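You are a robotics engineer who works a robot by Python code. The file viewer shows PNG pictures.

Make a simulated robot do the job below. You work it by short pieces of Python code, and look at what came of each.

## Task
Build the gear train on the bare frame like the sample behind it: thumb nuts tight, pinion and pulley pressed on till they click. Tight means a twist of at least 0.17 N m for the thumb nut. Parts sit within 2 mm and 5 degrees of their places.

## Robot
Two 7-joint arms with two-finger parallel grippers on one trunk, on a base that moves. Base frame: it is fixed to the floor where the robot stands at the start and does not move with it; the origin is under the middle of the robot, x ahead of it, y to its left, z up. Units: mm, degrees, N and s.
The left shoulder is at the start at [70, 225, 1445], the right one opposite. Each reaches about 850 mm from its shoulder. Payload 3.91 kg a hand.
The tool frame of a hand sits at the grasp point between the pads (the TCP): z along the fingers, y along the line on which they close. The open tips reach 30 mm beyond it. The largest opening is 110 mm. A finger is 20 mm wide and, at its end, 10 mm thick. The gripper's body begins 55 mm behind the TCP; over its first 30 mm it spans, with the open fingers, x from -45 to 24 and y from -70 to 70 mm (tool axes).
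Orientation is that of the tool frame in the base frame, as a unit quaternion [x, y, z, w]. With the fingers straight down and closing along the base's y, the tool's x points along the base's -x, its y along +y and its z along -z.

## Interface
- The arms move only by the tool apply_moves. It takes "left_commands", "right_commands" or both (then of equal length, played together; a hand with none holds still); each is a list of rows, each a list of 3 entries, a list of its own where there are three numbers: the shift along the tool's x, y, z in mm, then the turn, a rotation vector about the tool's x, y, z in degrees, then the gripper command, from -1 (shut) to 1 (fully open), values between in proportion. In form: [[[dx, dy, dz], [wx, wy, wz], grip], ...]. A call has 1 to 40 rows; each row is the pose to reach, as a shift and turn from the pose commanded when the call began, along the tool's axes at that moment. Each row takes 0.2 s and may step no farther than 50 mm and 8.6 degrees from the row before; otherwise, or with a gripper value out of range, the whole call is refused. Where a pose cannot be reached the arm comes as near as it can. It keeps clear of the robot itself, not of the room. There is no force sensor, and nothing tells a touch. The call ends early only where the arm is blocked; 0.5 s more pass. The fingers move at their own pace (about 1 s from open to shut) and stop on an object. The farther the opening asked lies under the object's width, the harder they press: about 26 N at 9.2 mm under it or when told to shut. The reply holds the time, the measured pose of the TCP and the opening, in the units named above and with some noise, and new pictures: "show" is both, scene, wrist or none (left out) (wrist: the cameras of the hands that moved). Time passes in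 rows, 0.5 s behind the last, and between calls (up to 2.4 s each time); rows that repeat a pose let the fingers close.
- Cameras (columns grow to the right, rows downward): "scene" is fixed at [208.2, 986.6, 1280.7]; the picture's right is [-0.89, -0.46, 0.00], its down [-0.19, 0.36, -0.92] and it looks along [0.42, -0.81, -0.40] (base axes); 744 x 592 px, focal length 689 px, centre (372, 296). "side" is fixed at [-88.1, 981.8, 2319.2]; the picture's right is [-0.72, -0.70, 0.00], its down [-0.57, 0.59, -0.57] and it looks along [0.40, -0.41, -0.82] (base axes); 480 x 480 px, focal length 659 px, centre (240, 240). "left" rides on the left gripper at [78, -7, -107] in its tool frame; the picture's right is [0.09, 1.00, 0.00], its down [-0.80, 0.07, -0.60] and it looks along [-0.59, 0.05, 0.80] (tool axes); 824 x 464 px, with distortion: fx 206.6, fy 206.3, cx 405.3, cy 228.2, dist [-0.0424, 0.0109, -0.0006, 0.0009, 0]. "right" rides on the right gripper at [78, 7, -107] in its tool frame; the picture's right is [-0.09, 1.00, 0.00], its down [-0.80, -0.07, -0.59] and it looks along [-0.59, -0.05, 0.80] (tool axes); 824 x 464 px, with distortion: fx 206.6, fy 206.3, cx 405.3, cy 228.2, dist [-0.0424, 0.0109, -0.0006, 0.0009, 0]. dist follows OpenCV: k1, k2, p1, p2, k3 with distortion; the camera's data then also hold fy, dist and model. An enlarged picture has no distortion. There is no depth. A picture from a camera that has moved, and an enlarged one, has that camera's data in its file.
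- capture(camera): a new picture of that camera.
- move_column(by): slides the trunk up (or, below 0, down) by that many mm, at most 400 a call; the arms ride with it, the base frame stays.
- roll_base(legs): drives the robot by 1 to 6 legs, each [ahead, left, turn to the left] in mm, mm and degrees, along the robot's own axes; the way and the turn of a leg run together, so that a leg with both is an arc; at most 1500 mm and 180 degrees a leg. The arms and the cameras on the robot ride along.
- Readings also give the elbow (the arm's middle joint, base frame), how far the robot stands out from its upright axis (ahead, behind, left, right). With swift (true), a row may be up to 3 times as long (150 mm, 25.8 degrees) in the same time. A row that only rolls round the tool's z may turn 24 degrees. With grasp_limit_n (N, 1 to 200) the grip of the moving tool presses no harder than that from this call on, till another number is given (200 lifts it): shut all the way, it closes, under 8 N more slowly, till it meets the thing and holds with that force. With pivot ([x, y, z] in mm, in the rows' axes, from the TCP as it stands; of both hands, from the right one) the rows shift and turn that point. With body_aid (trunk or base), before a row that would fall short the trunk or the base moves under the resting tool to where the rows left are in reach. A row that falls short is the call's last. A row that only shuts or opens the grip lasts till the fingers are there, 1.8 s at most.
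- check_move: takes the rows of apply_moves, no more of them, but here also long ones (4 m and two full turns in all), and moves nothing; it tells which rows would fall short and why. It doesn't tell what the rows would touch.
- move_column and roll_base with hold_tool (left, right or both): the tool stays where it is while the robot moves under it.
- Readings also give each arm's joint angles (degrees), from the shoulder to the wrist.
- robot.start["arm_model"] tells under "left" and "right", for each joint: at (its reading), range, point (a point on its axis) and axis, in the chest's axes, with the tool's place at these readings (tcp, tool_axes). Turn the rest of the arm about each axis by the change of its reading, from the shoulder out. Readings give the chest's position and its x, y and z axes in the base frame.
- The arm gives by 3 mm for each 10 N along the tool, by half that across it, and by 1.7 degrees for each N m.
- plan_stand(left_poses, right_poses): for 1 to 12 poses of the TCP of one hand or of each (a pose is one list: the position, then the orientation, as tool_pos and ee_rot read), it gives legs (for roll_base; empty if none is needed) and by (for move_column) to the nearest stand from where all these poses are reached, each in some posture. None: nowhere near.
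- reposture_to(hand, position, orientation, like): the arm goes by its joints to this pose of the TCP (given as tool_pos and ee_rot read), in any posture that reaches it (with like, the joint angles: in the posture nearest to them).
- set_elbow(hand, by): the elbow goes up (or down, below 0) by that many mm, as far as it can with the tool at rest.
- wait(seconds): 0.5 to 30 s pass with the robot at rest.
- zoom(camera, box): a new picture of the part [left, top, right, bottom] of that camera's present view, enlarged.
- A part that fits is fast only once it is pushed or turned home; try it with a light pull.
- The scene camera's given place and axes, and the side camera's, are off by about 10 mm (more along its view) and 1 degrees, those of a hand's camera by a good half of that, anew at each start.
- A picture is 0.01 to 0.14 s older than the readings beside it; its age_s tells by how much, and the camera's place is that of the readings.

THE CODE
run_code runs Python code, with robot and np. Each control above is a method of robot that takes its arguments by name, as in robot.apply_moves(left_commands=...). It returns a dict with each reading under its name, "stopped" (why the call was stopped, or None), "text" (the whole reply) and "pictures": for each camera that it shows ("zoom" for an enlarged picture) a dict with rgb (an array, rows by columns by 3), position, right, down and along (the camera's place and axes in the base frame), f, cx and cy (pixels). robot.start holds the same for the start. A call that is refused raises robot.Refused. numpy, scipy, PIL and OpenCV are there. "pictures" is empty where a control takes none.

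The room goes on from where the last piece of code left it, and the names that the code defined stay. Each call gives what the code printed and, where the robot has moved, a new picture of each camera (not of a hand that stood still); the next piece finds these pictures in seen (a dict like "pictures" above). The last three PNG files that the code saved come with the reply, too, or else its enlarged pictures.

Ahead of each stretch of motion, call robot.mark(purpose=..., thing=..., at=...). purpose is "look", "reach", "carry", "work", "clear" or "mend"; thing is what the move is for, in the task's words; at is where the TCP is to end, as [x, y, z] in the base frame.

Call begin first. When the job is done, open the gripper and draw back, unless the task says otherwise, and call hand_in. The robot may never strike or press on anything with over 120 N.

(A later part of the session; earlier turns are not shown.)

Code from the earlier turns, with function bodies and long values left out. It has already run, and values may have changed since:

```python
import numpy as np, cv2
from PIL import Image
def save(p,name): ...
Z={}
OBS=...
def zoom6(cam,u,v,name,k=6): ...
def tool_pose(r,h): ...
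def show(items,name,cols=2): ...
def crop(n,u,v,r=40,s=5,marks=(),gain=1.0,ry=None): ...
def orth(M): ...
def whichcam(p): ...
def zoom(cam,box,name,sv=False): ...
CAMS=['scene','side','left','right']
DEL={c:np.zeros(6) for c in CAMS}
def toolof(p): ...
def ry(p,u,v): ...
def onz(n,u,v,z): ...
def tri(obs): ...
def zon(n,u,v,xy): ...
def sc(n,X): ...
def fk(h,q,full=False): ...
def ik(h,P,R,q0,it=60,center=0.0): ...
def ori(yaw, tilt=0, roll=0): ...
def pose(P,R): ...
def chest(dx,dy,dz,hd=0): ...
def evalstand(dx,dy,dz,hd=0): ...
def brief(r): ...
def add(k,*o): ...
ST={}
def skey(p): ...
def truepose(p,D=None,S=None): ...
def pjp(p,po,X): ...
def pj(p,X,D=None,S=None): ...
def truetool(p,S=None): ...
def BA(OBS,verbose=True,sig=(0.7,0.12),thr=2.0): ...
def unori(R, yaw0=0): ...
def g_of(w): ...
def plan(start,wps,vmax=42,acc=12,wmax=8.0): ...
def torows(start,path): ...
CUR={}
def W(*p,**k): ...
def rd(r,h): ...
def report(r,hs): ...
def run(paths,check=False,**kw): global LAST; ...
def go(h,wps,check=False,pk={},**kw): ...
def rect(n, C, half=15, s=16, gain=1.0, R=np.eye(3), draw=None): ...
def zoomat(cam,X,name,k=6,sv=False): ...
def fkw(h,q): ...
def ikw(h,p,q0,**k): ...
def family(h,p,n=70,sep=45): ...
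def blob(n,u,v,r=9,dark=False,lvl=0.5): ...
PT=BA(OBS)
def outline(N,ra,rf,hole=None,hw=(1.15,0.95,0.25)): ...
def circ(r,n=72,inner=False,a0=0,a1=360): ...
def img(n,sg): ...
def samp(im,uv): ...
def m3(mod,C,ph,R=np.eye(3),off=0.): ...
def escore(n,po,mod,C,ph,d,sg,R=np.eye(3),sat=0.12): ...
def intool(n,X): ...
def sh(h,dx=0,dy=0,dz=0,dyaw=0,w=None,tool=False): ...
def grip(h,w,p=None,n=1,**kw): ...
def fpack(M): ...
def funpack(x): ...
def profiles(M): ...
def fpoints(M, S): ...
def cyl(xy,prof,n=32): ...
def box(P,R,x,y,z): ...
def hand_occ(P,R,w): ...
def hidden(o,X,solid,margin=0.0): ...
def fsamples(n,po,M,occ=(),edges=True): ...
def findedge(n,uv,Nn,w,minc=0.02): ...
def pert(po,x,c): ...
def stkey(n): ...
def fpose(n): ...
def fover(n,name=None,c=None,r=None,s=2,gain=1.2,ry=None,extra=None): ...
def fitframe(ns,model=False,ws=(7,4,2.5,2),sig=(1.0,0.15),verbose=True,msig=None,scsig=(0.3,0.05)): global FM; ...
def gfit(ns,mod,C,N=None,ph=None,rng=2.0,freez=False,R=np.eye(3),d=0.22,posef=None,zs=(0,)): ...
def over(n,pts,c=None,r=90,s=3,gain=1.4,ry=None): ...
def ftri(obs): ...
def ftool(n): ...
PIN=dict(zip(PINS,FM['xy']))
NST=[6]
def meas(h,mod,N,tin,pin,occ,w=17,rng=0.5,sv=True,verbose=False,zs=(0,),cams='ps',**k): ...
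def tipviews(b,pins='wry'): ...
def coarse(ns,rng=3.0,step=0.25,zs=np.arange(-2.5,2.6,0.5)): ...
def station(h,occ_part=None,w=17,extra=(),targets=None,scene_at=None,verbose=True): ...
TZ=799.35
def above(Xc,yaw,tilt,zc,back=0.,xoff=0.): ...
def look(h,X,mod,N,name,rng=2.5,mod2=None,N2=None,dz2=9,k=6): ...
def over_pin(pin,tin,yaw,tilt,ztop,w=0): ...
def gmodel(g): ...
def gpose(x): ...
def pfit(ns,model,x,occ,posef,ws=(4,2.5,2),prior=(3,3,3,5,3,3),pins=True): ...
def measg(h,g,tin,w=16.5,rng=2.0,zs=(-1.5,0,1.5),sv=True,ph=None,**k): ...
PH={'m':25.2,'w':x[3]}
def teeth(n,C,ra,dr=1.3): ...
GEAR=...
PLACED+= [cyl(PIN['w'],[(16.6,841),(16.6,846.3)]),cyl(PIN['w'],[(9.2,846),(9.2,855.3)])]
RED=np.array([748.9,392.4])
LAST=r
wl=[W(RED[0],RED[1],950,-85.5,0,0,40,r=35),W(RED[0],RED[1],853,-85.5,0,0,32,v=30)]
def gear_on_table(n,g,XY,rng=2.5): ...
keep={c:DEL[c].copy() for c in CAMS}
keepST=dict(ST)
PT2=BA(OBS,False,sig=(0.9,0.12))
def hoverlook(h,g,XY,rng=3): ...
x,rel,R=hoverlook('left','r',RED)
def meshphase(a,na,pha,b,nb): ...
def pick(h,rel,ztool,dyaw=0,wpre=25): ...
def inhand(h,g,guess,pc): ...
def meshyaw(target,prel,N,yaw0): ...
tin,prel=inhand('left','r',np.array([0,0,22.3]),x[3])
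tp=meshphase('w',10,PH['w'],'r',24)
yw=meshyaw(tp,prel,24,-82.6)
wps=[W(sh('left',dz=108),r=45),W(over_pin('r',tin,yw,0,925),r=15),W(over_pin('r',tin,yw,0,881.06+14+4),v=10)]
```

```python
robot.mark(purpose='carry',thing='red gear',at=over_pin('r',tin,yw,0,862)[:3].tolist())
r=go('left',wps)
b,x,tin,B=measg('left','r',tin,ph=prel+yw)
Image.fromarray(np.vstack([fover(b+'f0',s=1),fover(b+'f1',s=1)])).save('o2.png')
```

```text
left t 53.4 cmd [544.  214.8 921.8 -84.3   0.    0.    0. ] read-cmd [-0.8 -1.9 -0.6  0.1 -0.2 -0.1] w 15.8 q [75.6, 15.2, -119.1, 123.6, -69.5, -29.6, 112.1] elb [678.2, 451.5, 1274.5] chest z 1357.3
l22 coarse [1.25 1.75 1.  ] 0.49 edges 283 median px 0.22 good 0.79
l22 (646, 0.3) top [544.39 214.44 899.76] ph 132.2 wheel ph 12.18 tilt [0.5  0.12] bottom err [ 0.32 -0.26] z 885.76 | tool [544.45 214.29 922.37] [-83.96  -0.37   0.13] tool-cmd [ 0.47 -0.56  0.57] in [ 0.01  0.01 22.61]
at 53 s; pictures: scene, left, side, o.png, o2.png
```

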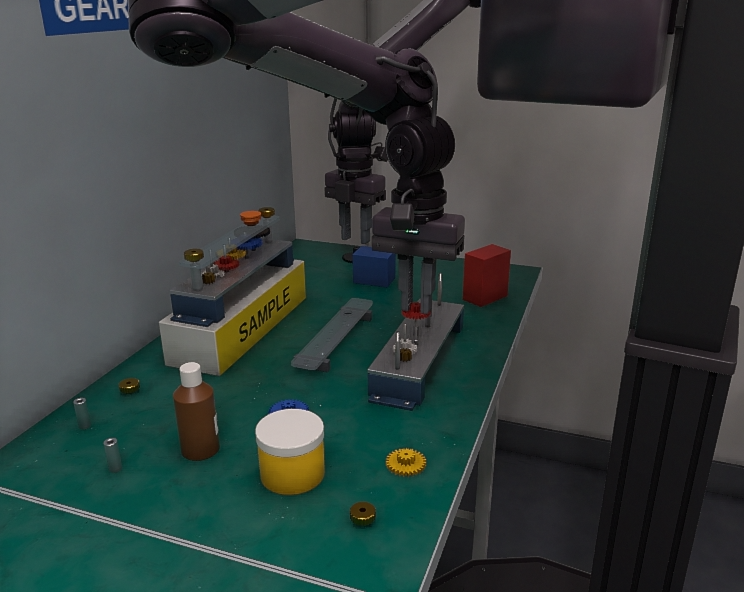

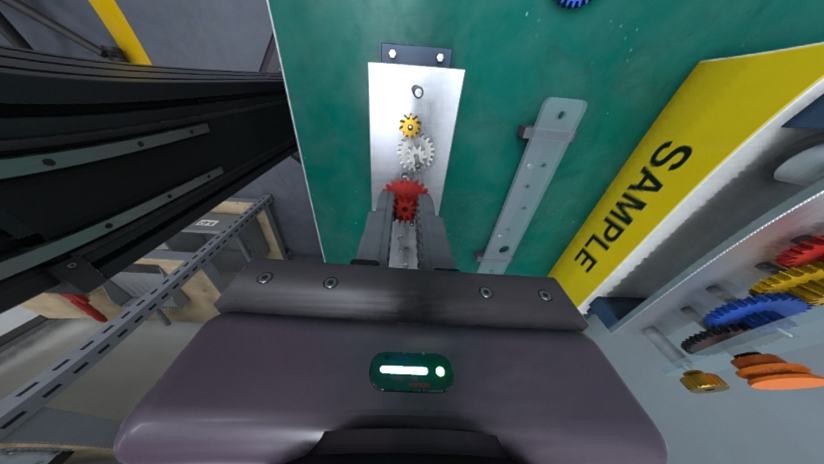

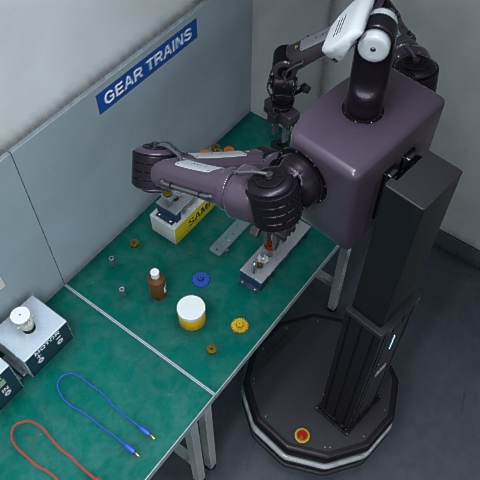

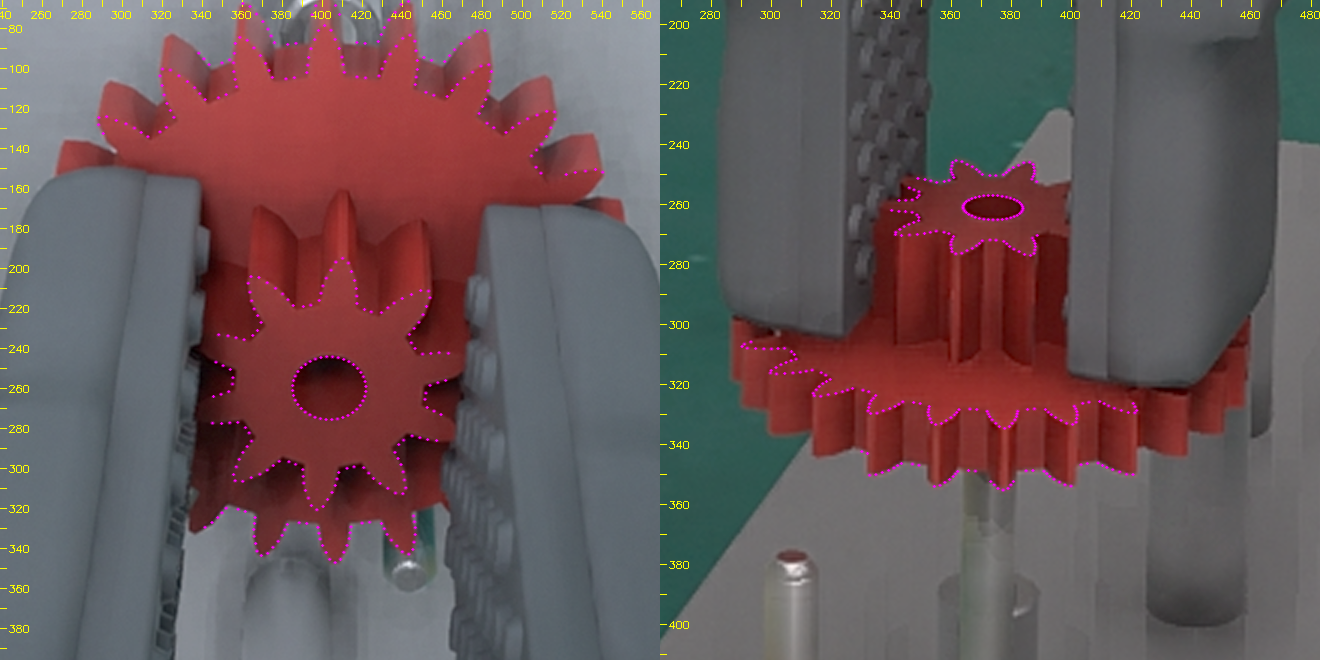

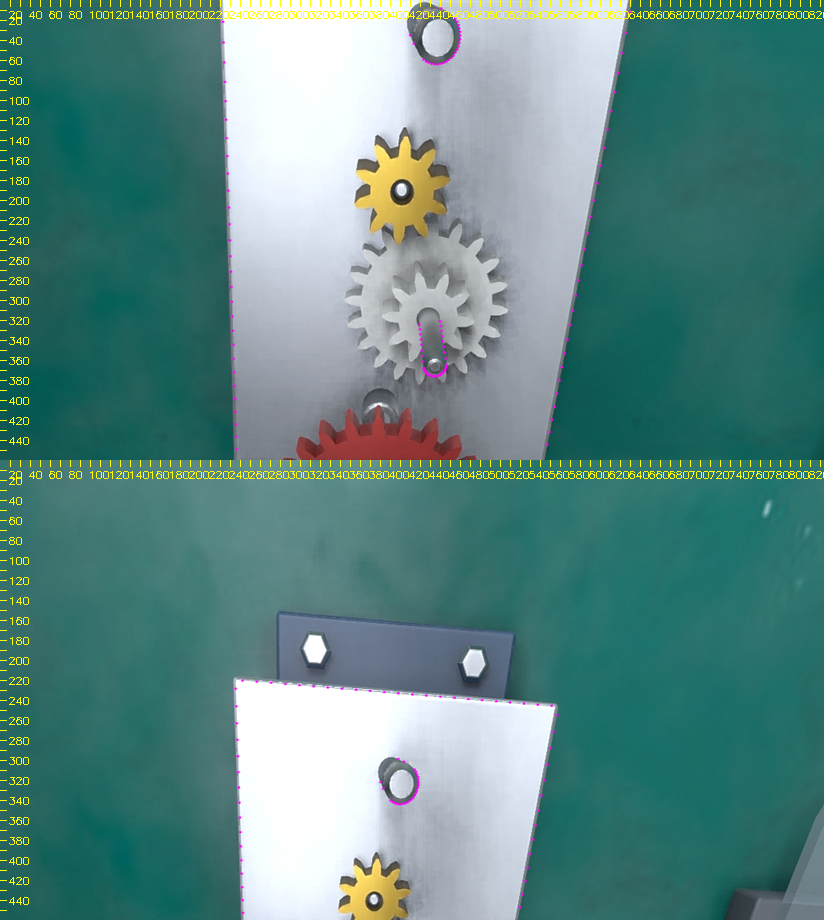

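```python
def ease(h,B,pin,ztip,depth=3.5,k=0.8):
    e=(PIN[pin]-B[:2])*k;dz=ztip-depth-B[2];p1=sh(h,e[0],e[1],min(0,max(dz,ztip+1.0-B[2])));p2=sh(h,e[0],e[1],dz)
    return go(h,[W(p1,v=3,r=0.5),W(p2,v=1.8)])
r=ease('left',B,'r',881.06)
b,x,tin,B=measg('left','r',tin,ph=x[3],rng=1,zs=(0,))
```

```text
left t 54.5 cmd [543.7 215.1 913.6 -84.3   0.    0.    0. ] read-cmd [-0.9 -0.2  0.3 -0.  -0.2  0.1] w 15.8 q [74.8, 15.5, -119.9, 122.5, -68.3, -30.4, 110.5] elb [678.4, 452.0, 1269.9] chest z 1357.3
l23 coarse [0.25 1.25 0.5 ] 0.49 edges 286 median px 0.26 good 0.79
l23 (646, 0.31) top [544.25 215.13 892.03] ph 132.1 wheel ph 12.1 tilt [0.34 0.22] bottom err [0.16 0.39] z 878.03 | tool [544.3  215.08 914.67] [-84.    -0.15   0.17] tool-cmd [0.58 0.03 1.07] in [-0.    0.03 22.64]
at 55 s; pictures: scene, left, side, o.png
```

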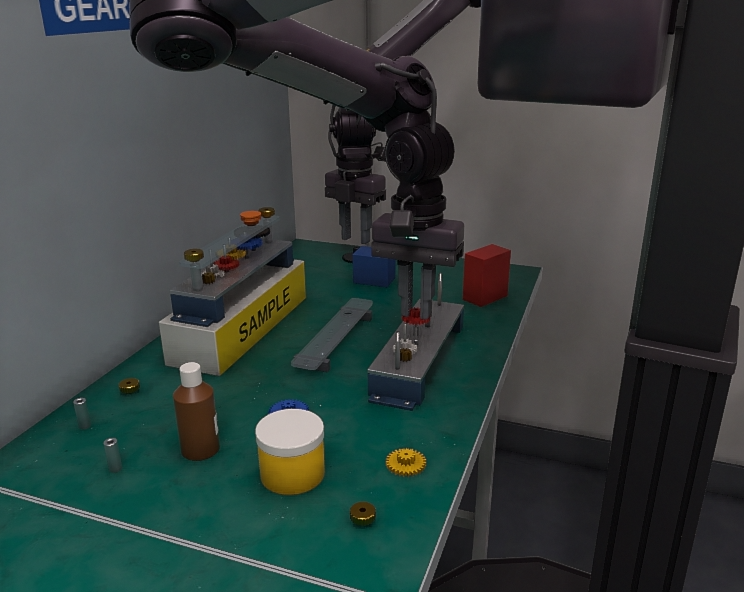

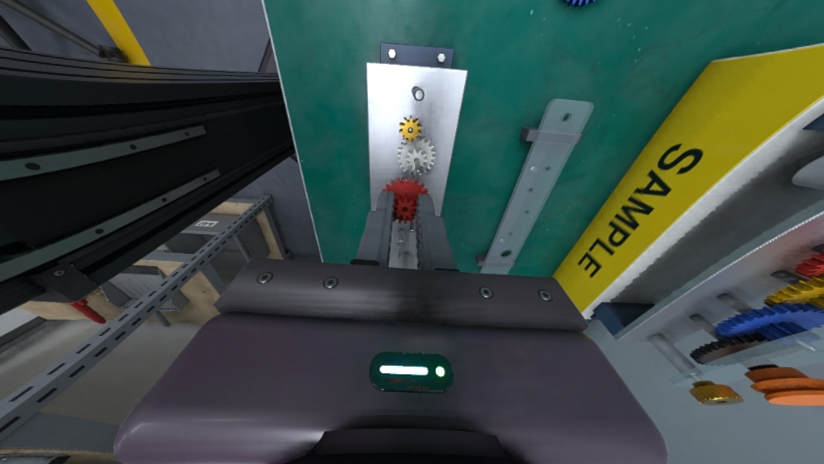

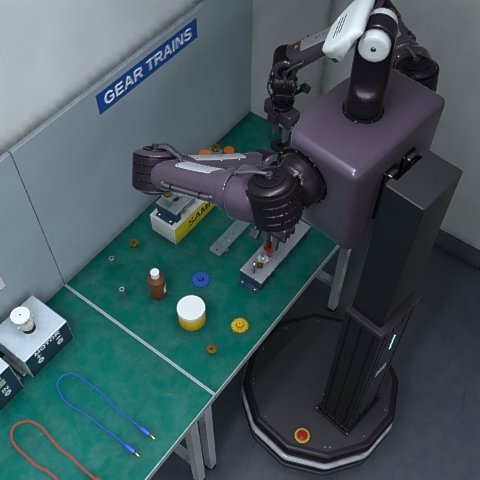

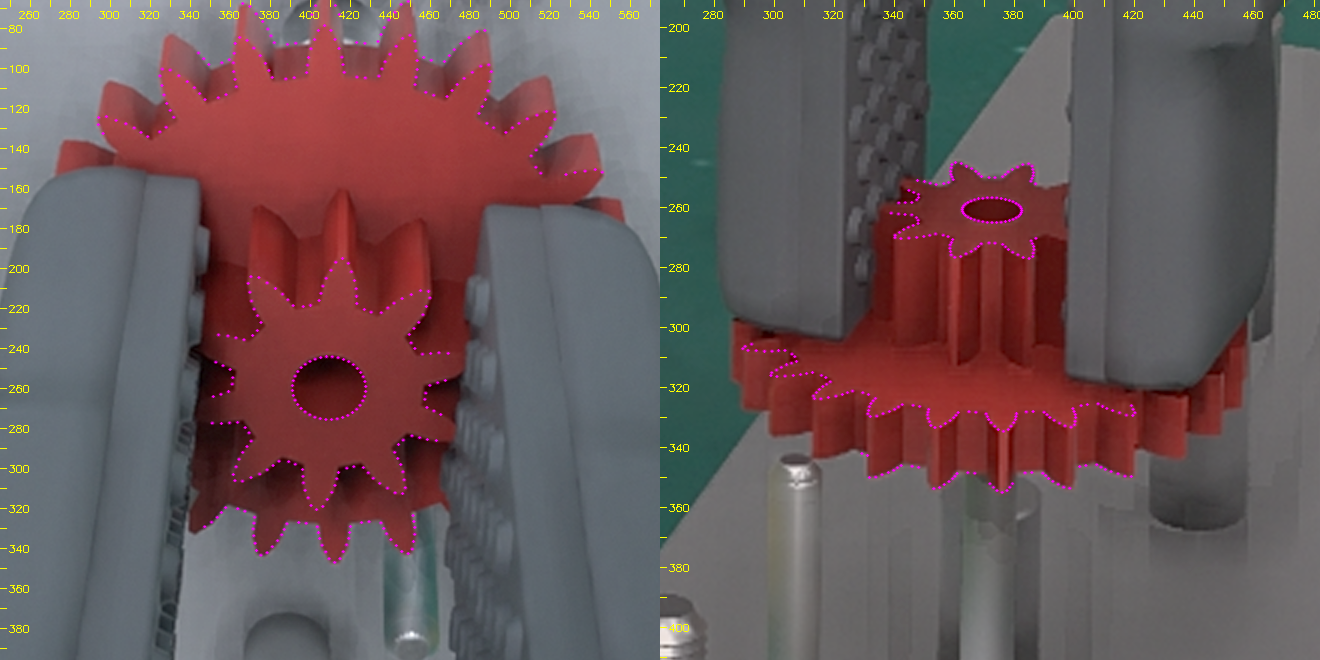

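```python
r=go('left',[W(sh('left',-0.1,-0.35,-20,-0.3),v=7,r=2),W(sh('left',-0.1,-0.35,-29.5,-0.3),v=3)])
b,x,tin,B=measg('left','r',tin,ph=x[3],rng=1,zs=(0,))
```

```text
left t 56.0 cmd [543.6 214.7 884.1 -84.6   0.    0.    0. ] read-cmd [-1.1 -0.5  1.   0.1 -0.3  0.2] w 15.8 q [71.6, 15.6, -122.4, 118.0, -63.9, -32.7, 104.8] elb [672.5, 453.4, 1254.3] chest z 1357.3
l24 coarse [1.5 0.5 0. ] 0.5 edges 298 median px 0.23 good 0.7
l24 (442, 0.34) top [544.2  215.23 863.18] ph 131.6 wheel ph 11.59 tilt [0.06 0.32] bottom err [0.08 0.42] z 849.18 | tool [544.27 215.05 885.49] [-84.52  -0.     0.18] tool-cmd [0.66 0.35 1.38] in [ 0.19  0.02 22.31]
at 56 s; pictures: scene, left, side, o.png
```

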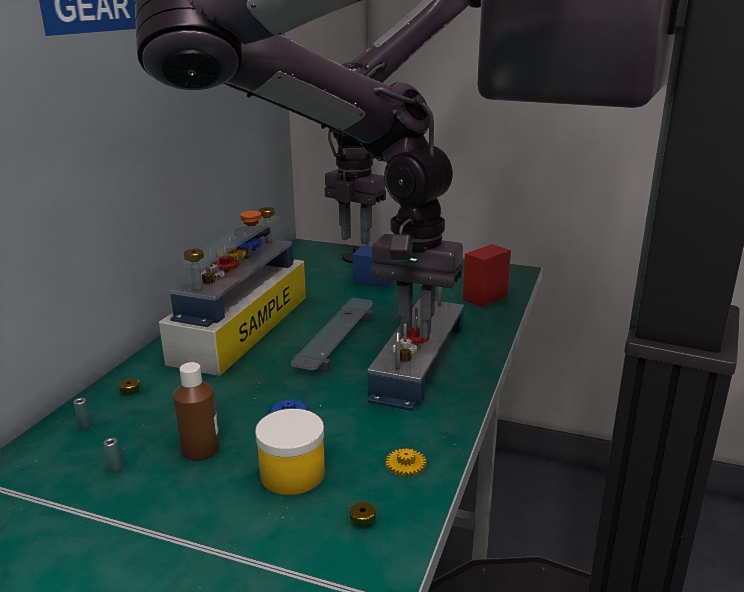

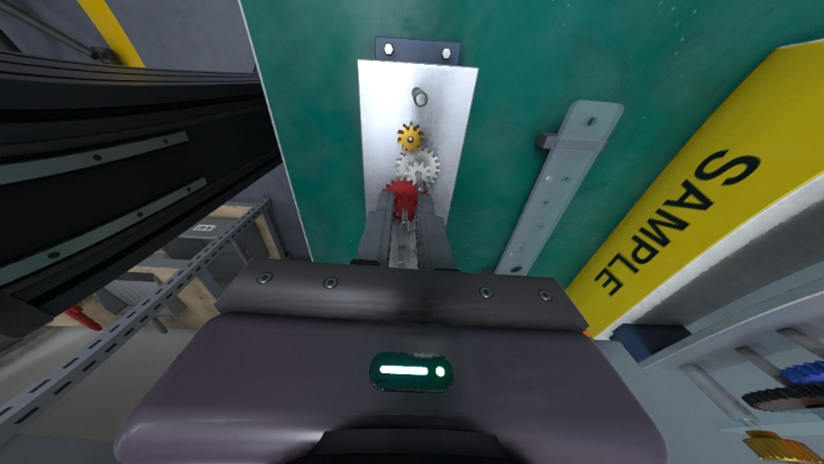

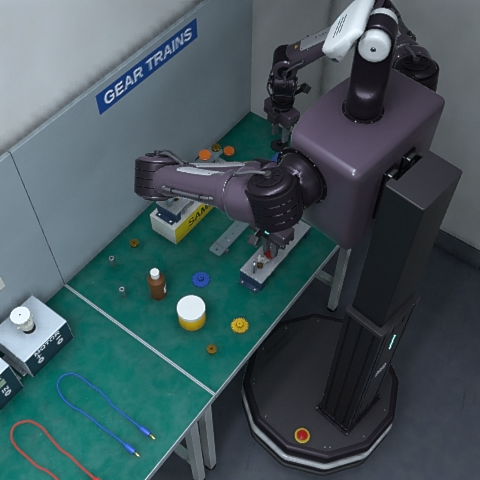

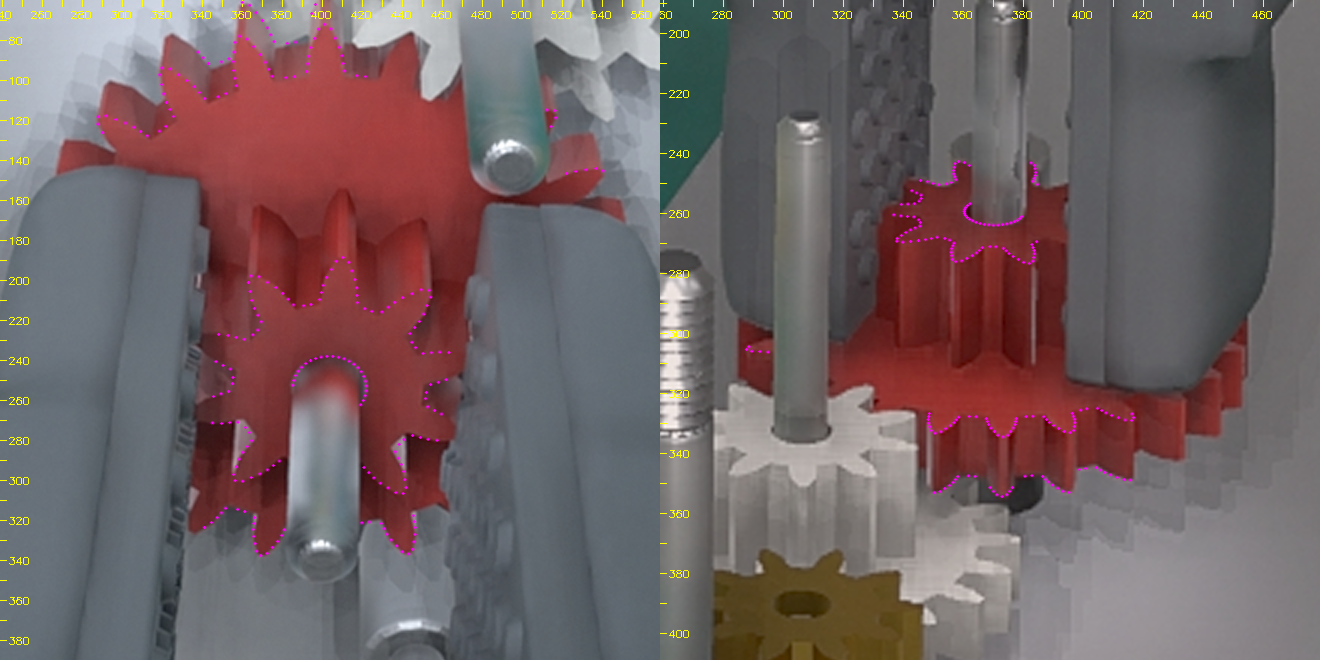

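```python
robot.mark(purpose='clear',thing='red gear',at=sh('left',dz=60)[:3].tolist())
r=grip('left',28)
b,x,_,B=measg('left','r',tin+[0,0,1.5],w=28,ph=x[3],rng=1,zs=(-1,0,1),sv=False);PH['r']=x[3]
PLACED+= [cyl(PIN['r'],[(19.6,847.6),(19.6,852.8)]),cyl(PIN['r'],[(9.2,852),(9.2,861.8)])]
YEL=np.array([467.2,410.5])
wl=[W(sh('left',dz=58),r=15,v=25),W(YEL[0],YEL[1],935,-82,0,0,36,r=40),W(YEL[0],YEL[1],853,-82,0,0,36,v=30)]
go('left',wl+[W(YEL[0],YEL[1],835,-82,0,0,36)],check=True)
```

```text
left t 57.0 cmd [543.6 214.7 884.1 -84.6   0.    0.   28. ] read-cmd [ 0.8  0.5  0.2  0.1 -0.3  0.2] w 28.0 q [71.6, 15.6, -122.4, 117.8, -63.9, -32.6, 104.7] elb [672.5, 453.4, 1254.3] chest z 1357.3
l25 coarse [0.75 1.   0.  ] 0.49 edges 317 median px 0.26 good 0.72
l25 (584, 0.33) top [544.18 214.95 861.56] ph 131.6 wheel ph 11.58 tilt [-0.06  0.07] bottom err [0.12 0.11] z 847.56 | tool [544.93 215.1  885.07] [-84.51  -0.08   0.2 ] tool-cmd [1.32 0.39 0.97] in [-0.11 -0.68 23.52]
12 rows; every row is in reach
at 57 s; pictures: scene, left, side, 310_zoom.png, 312_zoom.png, 314_zoom.png
```

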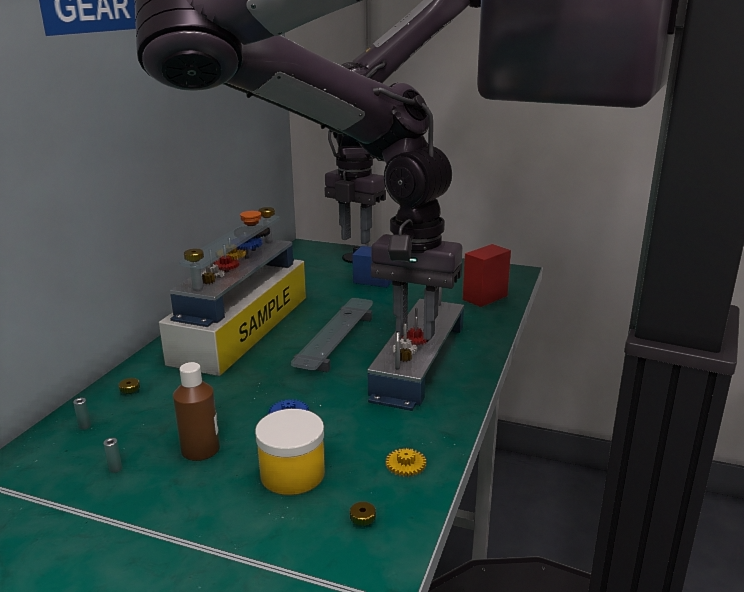

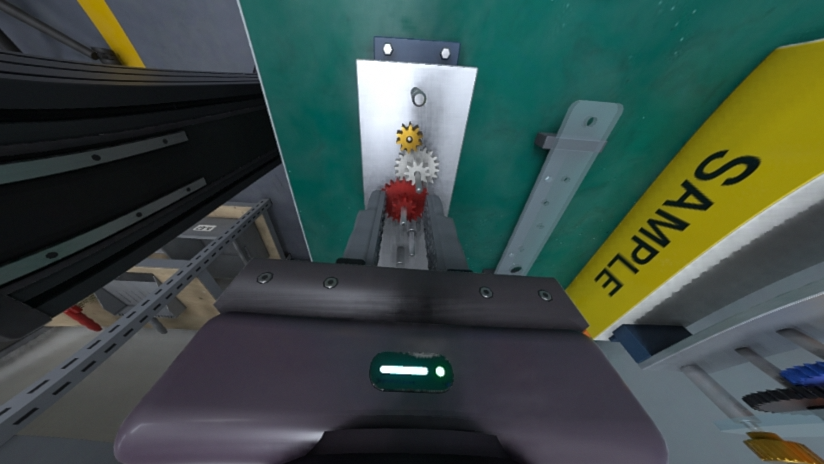

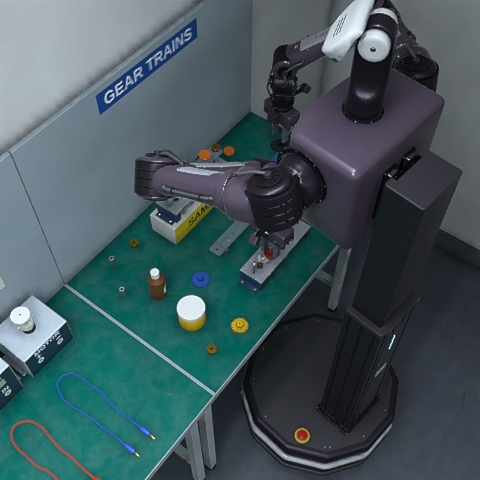

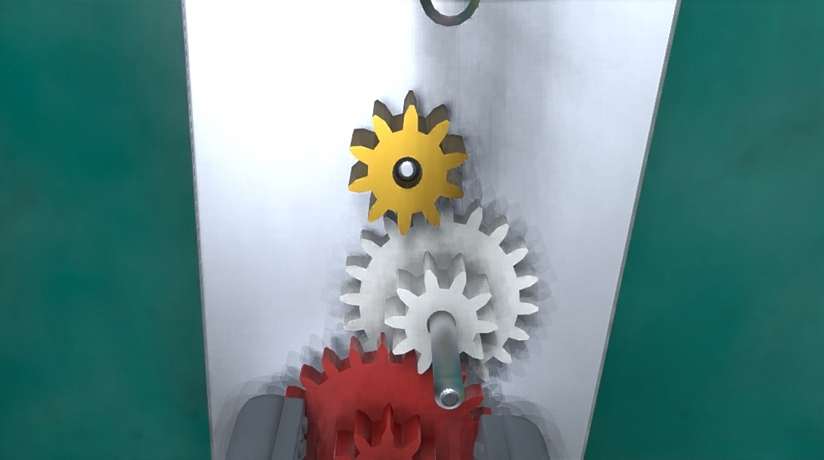

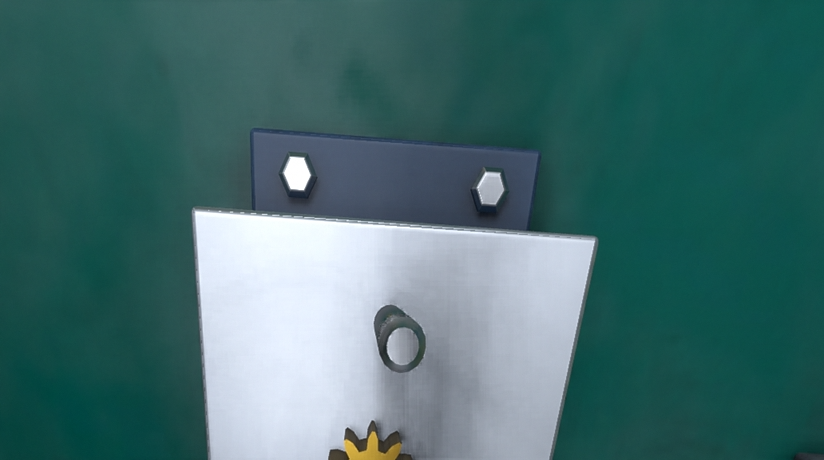

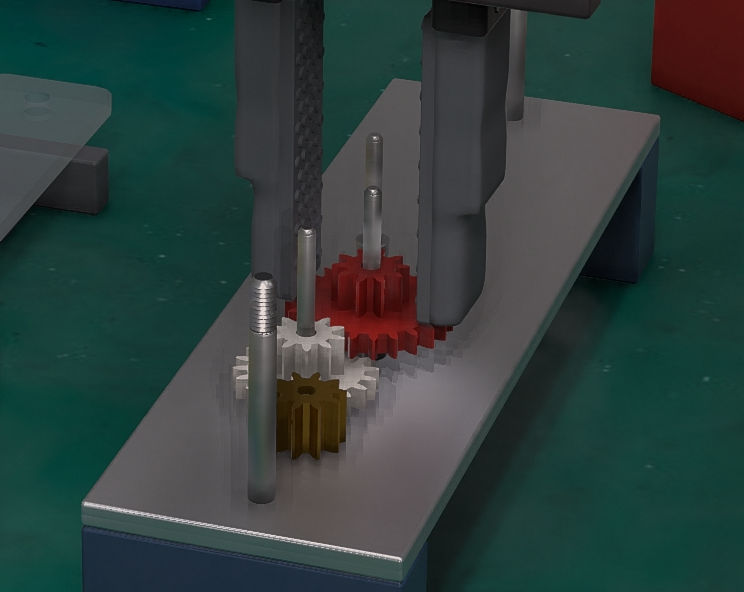

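```python
robot.mark(purpose='reach',thing='yellow gear',at=[YEL[0],YEL[1],835.5])
r=go('left',wl)
x,rel,R=hoverlook('left','y',YEL)
```

```text
left t 60.7 cmd [467.2 410.5 853.  -82.    0.    0.   36. ] read-cmd [ 1.5  0.6 -0.1  0.   0.2 -0.2] w 35.6 q [49.5, 73.6, -123.9, 128.5, -24.0, -47.0, 35.1] elb [465.7, 669.5, 1288.7] chest z 1361.7
l26t y [466.75 409.84 813.35] small 22.8 0.646 wheel [466.74 409.78 804.35] 5.67 0.718 common tooth 82.8 off -0.01
fit [466.76 409.77 813.27  82.8   -0.18   0.03] (610, 0.39) rel [ -1.67  -1.28 -41.09] in tool [-1.01 -1.86 41.09] cam tool [468.4 411.1 854.4] [-82.   0.  -0.] read [468.7 411.1 852.9 -82.    0.2  -0.2]
at 61 s; pictures: scene, left, side, o.png
```

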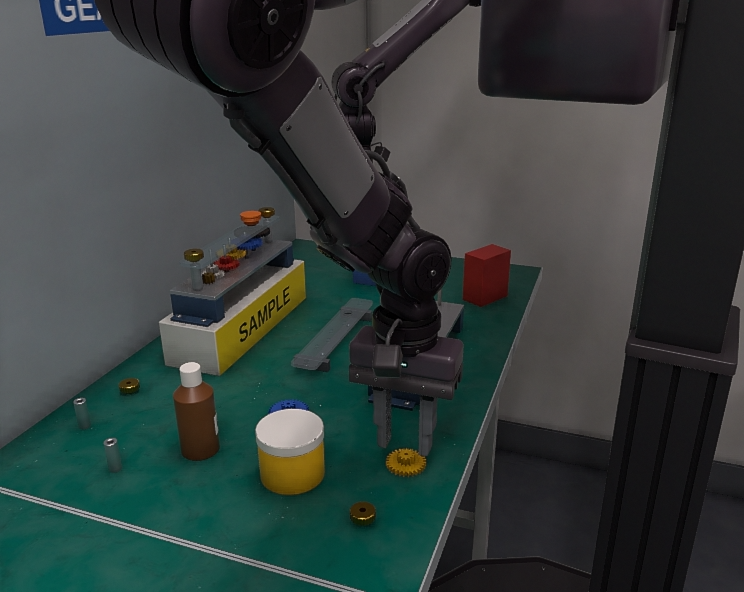

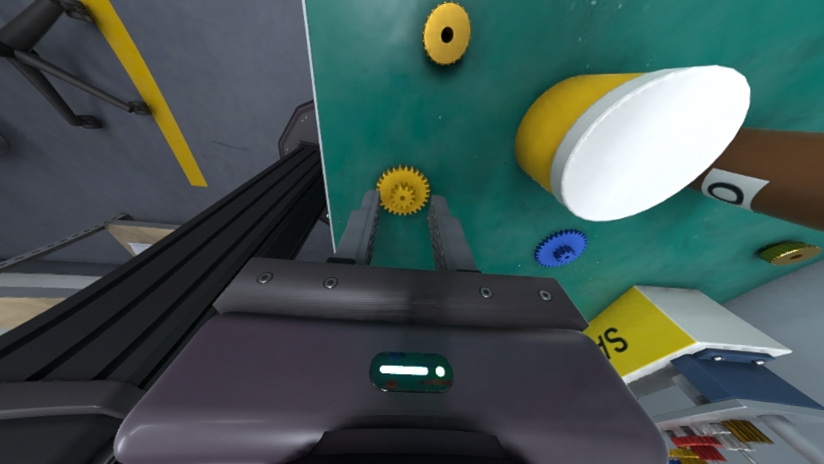

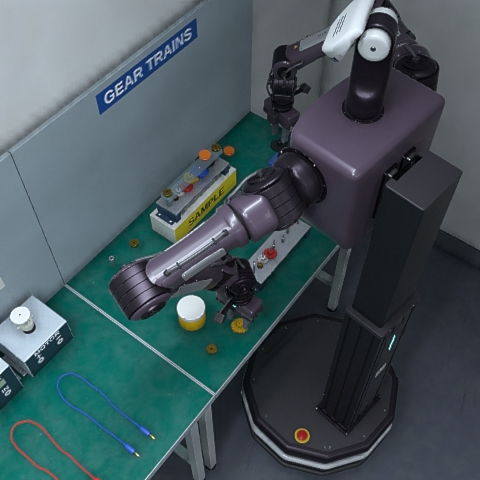

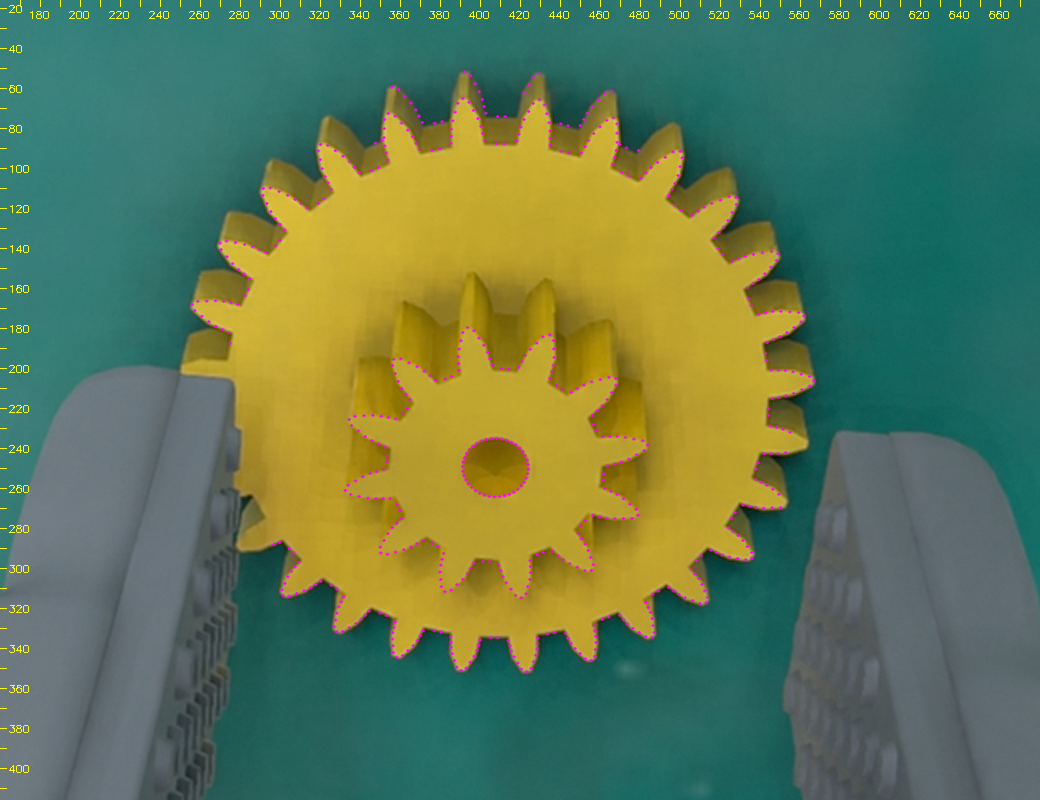

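```python
zoomat('left',PT['nut1_top'],'l_nut1',5)
r=pick('left',rel,22.0,wpre=28)
tin,prel=inhand('left','y',np.array([0,0,22.3]),x[3])
tp=meshphase('r',10,PH['r'],'y',28);yw=meshyaw(tp,prel,28,-80);print(tp,yw)
wps=[W(sh('left',dz=112),r=40),W(over_pin('y',tin,yw,0,925),r=15),W(over_pin('y',tin,yw,0,881.06+14+3.5),v=10)]
rr=go('left',wps,check=True)
```

```text
left t 62.7 cmd [465.5 409.2 833.9 -82.    0.    0.    0. ] read-cmd [-0.4  0.4  1.6  0.  -0.1  0.1] w 19.1 q [47.5, 70.4, -124.1, 124.9, -21.4, -46.5, 34.7] elb [474.4, 663.3, 1273.5] chest z 1361.7
in hand [466.63 409.65 812.96  82.81  -0.21  -0.01] (425, 0.42) in tool [ 0.44  0.04 22.69] phase-yaw 164.77
10.495569769115978 -77.13651177049864
13 rows; every row is in reach
at 63 s; pictures: scene, left, side, o.png
```

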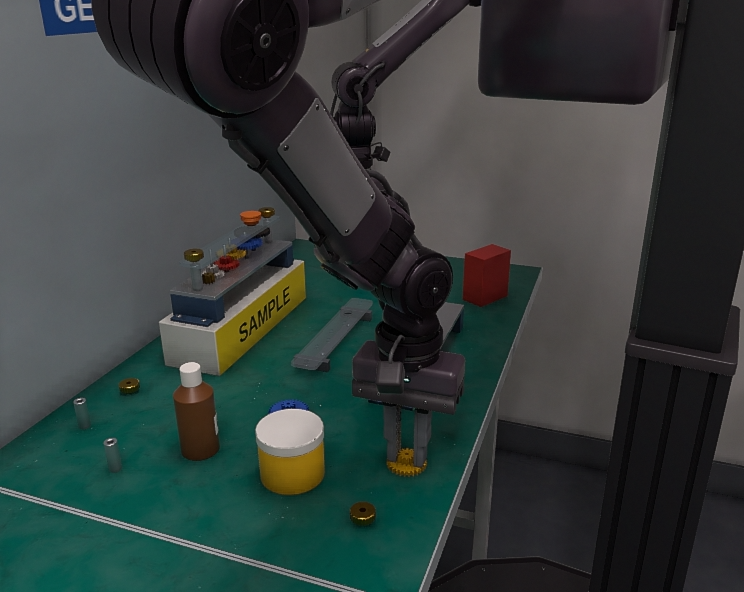

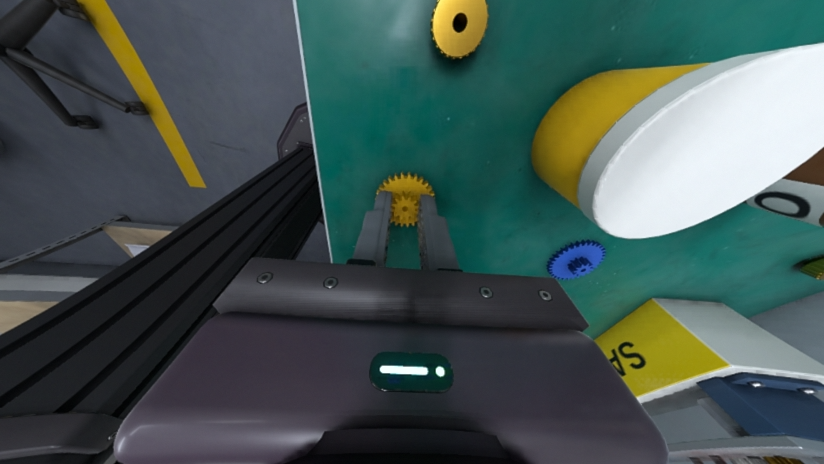

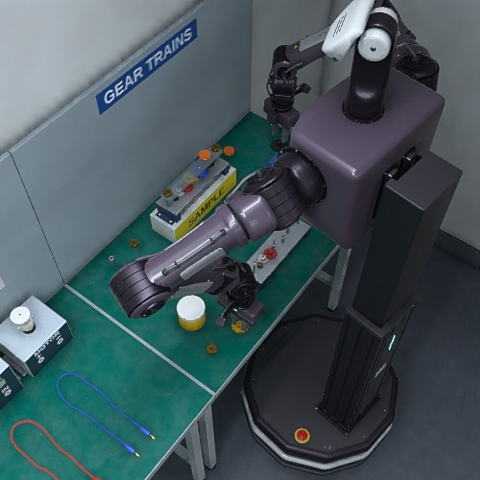

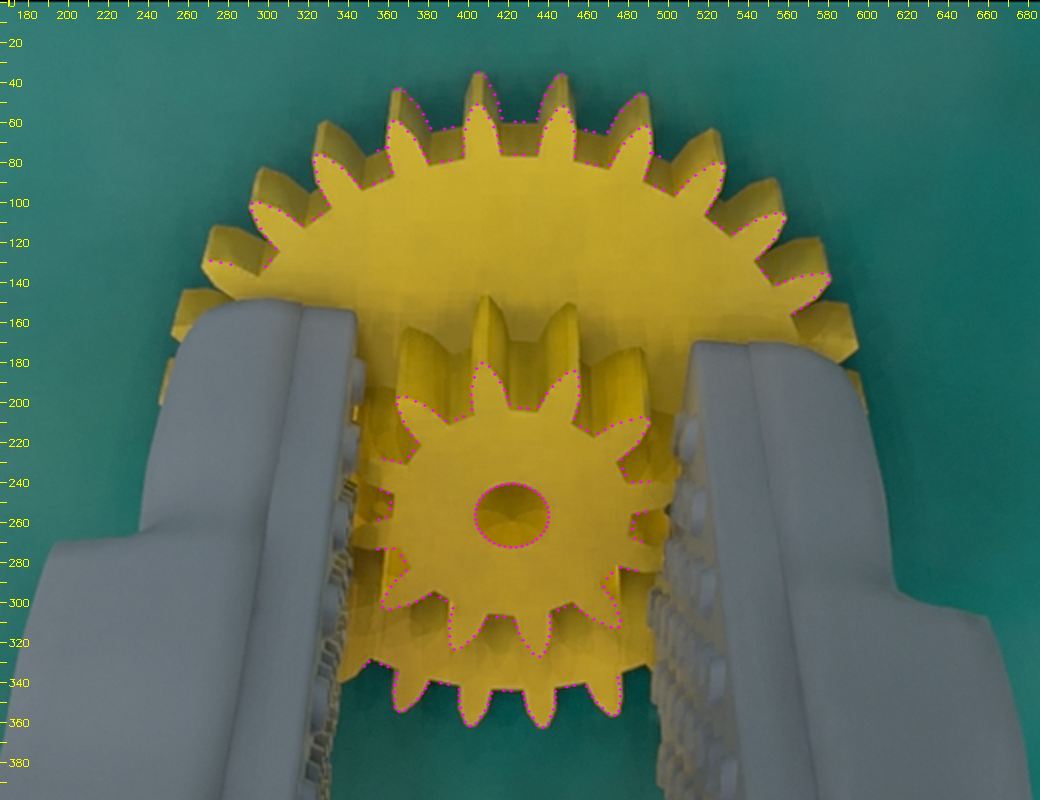

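```python
robot.mark(purpose='carry',thing='yellow gear',at=over_pin('y',tin,yw,0,868.5)[:3].tolist())
for w in wps[1:]: w['p'][:4]-=[0.5,0,0.5,0.25]
r=go('left',wps)
b,x,tin,B=measg('left','y',tin,w=19.5,ph=prel+yw)
```

```text
left t 67.0 cmd [554.9 188.3 920.8 -77.4   0.    0.    0. ] read-cmd [-0.6  0.7 -1.  -0.1 -0.1 -0.1] w 19.1 q [74.0, 12.0, -116.4, 118.9, -71.0, -28.2, 117.9] elb [677.6, 433.3, 1268.5] chest z 1359.2
l28 coarse [0.25 0.75 0.  ] 0.51 edges 275 median px 0.19 good 0.83
l28 (802, 0.33) top [555.44 189.74 898.61] ph 87.4 wheel ph 10.23 tilt [0.14 0.07] bottom err [0.08 1.06] z 884.61 | tool [555.45 189.49 921.33] [-77.46  -0.08  -0.02] tool-cmd [0.54 1.21 0.58] in [ 0.22  0.04 22.72]
at 67 s; pictures: scene, left, side, o.png
```

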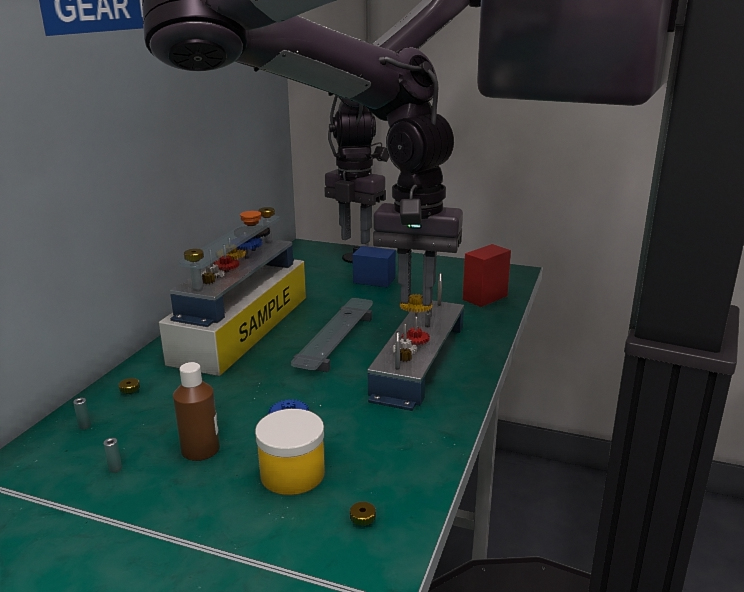

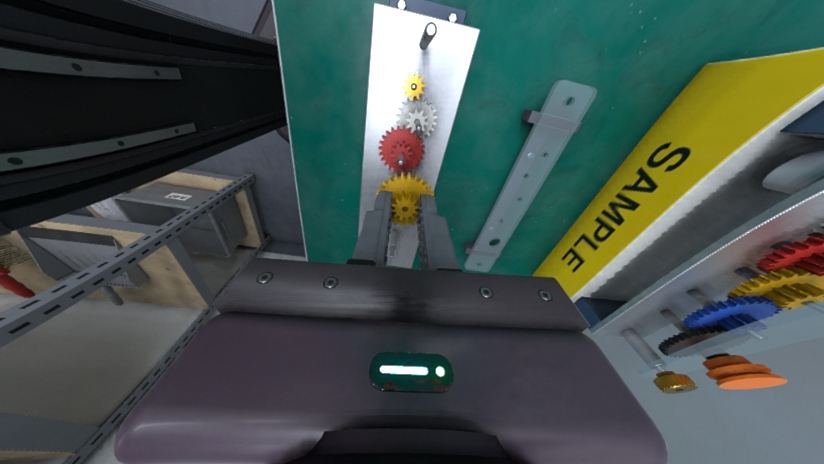

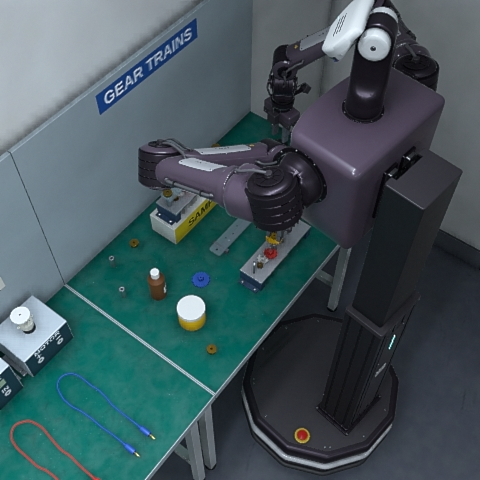

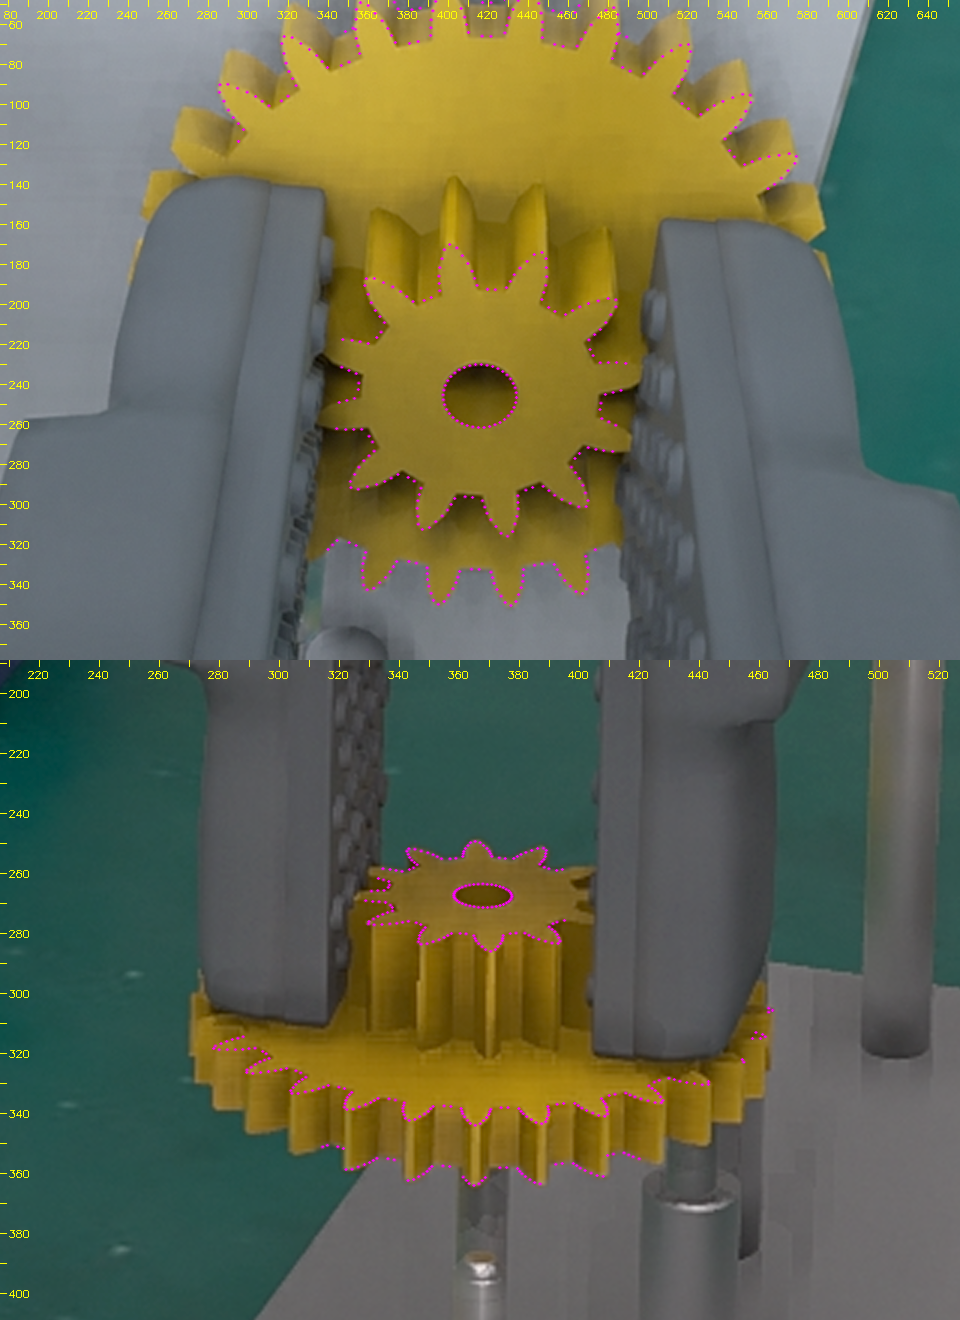

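```python
r=ease('left',B,'y',881.06,k=1.0)
b,x,tin,B=measg('left','y',tin,w=19.5,ph=x[3],rng=1,zs=(0,))
```

```text
left t 68.1 cmd [554.8 187.2 913.7 -77.4   0.    0.    0. ] read-cmd [ 0.7  0.8  0.6 -0.1 -0.1 -0.1] w 19.1 q [73.2, 11.7, -116.9, 117.6, -70.3, -28.7, 116.9] elb [680.0, 432.5, 1266.2] chest z 1359.2
l29 coarse [-0.5   0.75  1.  ] 0.5 edges 268 median px 0.19 good 0.86
l29 (798, 0.3) top [555.5  188.61 891.91] ph 87.3 wheel ph 10.19 tilt [0.26 0.09] bottom err [ 0.13 -0.05] z 877.91 | tool [555.52 188.29 914.6 ] [-77.47  -0.19  -0.03] tool-cmd [0.69 1.07 0.91] in [ 0.24  0.04 22.7 ]
at 68 s; pictures: scene, left, side, o.png
```

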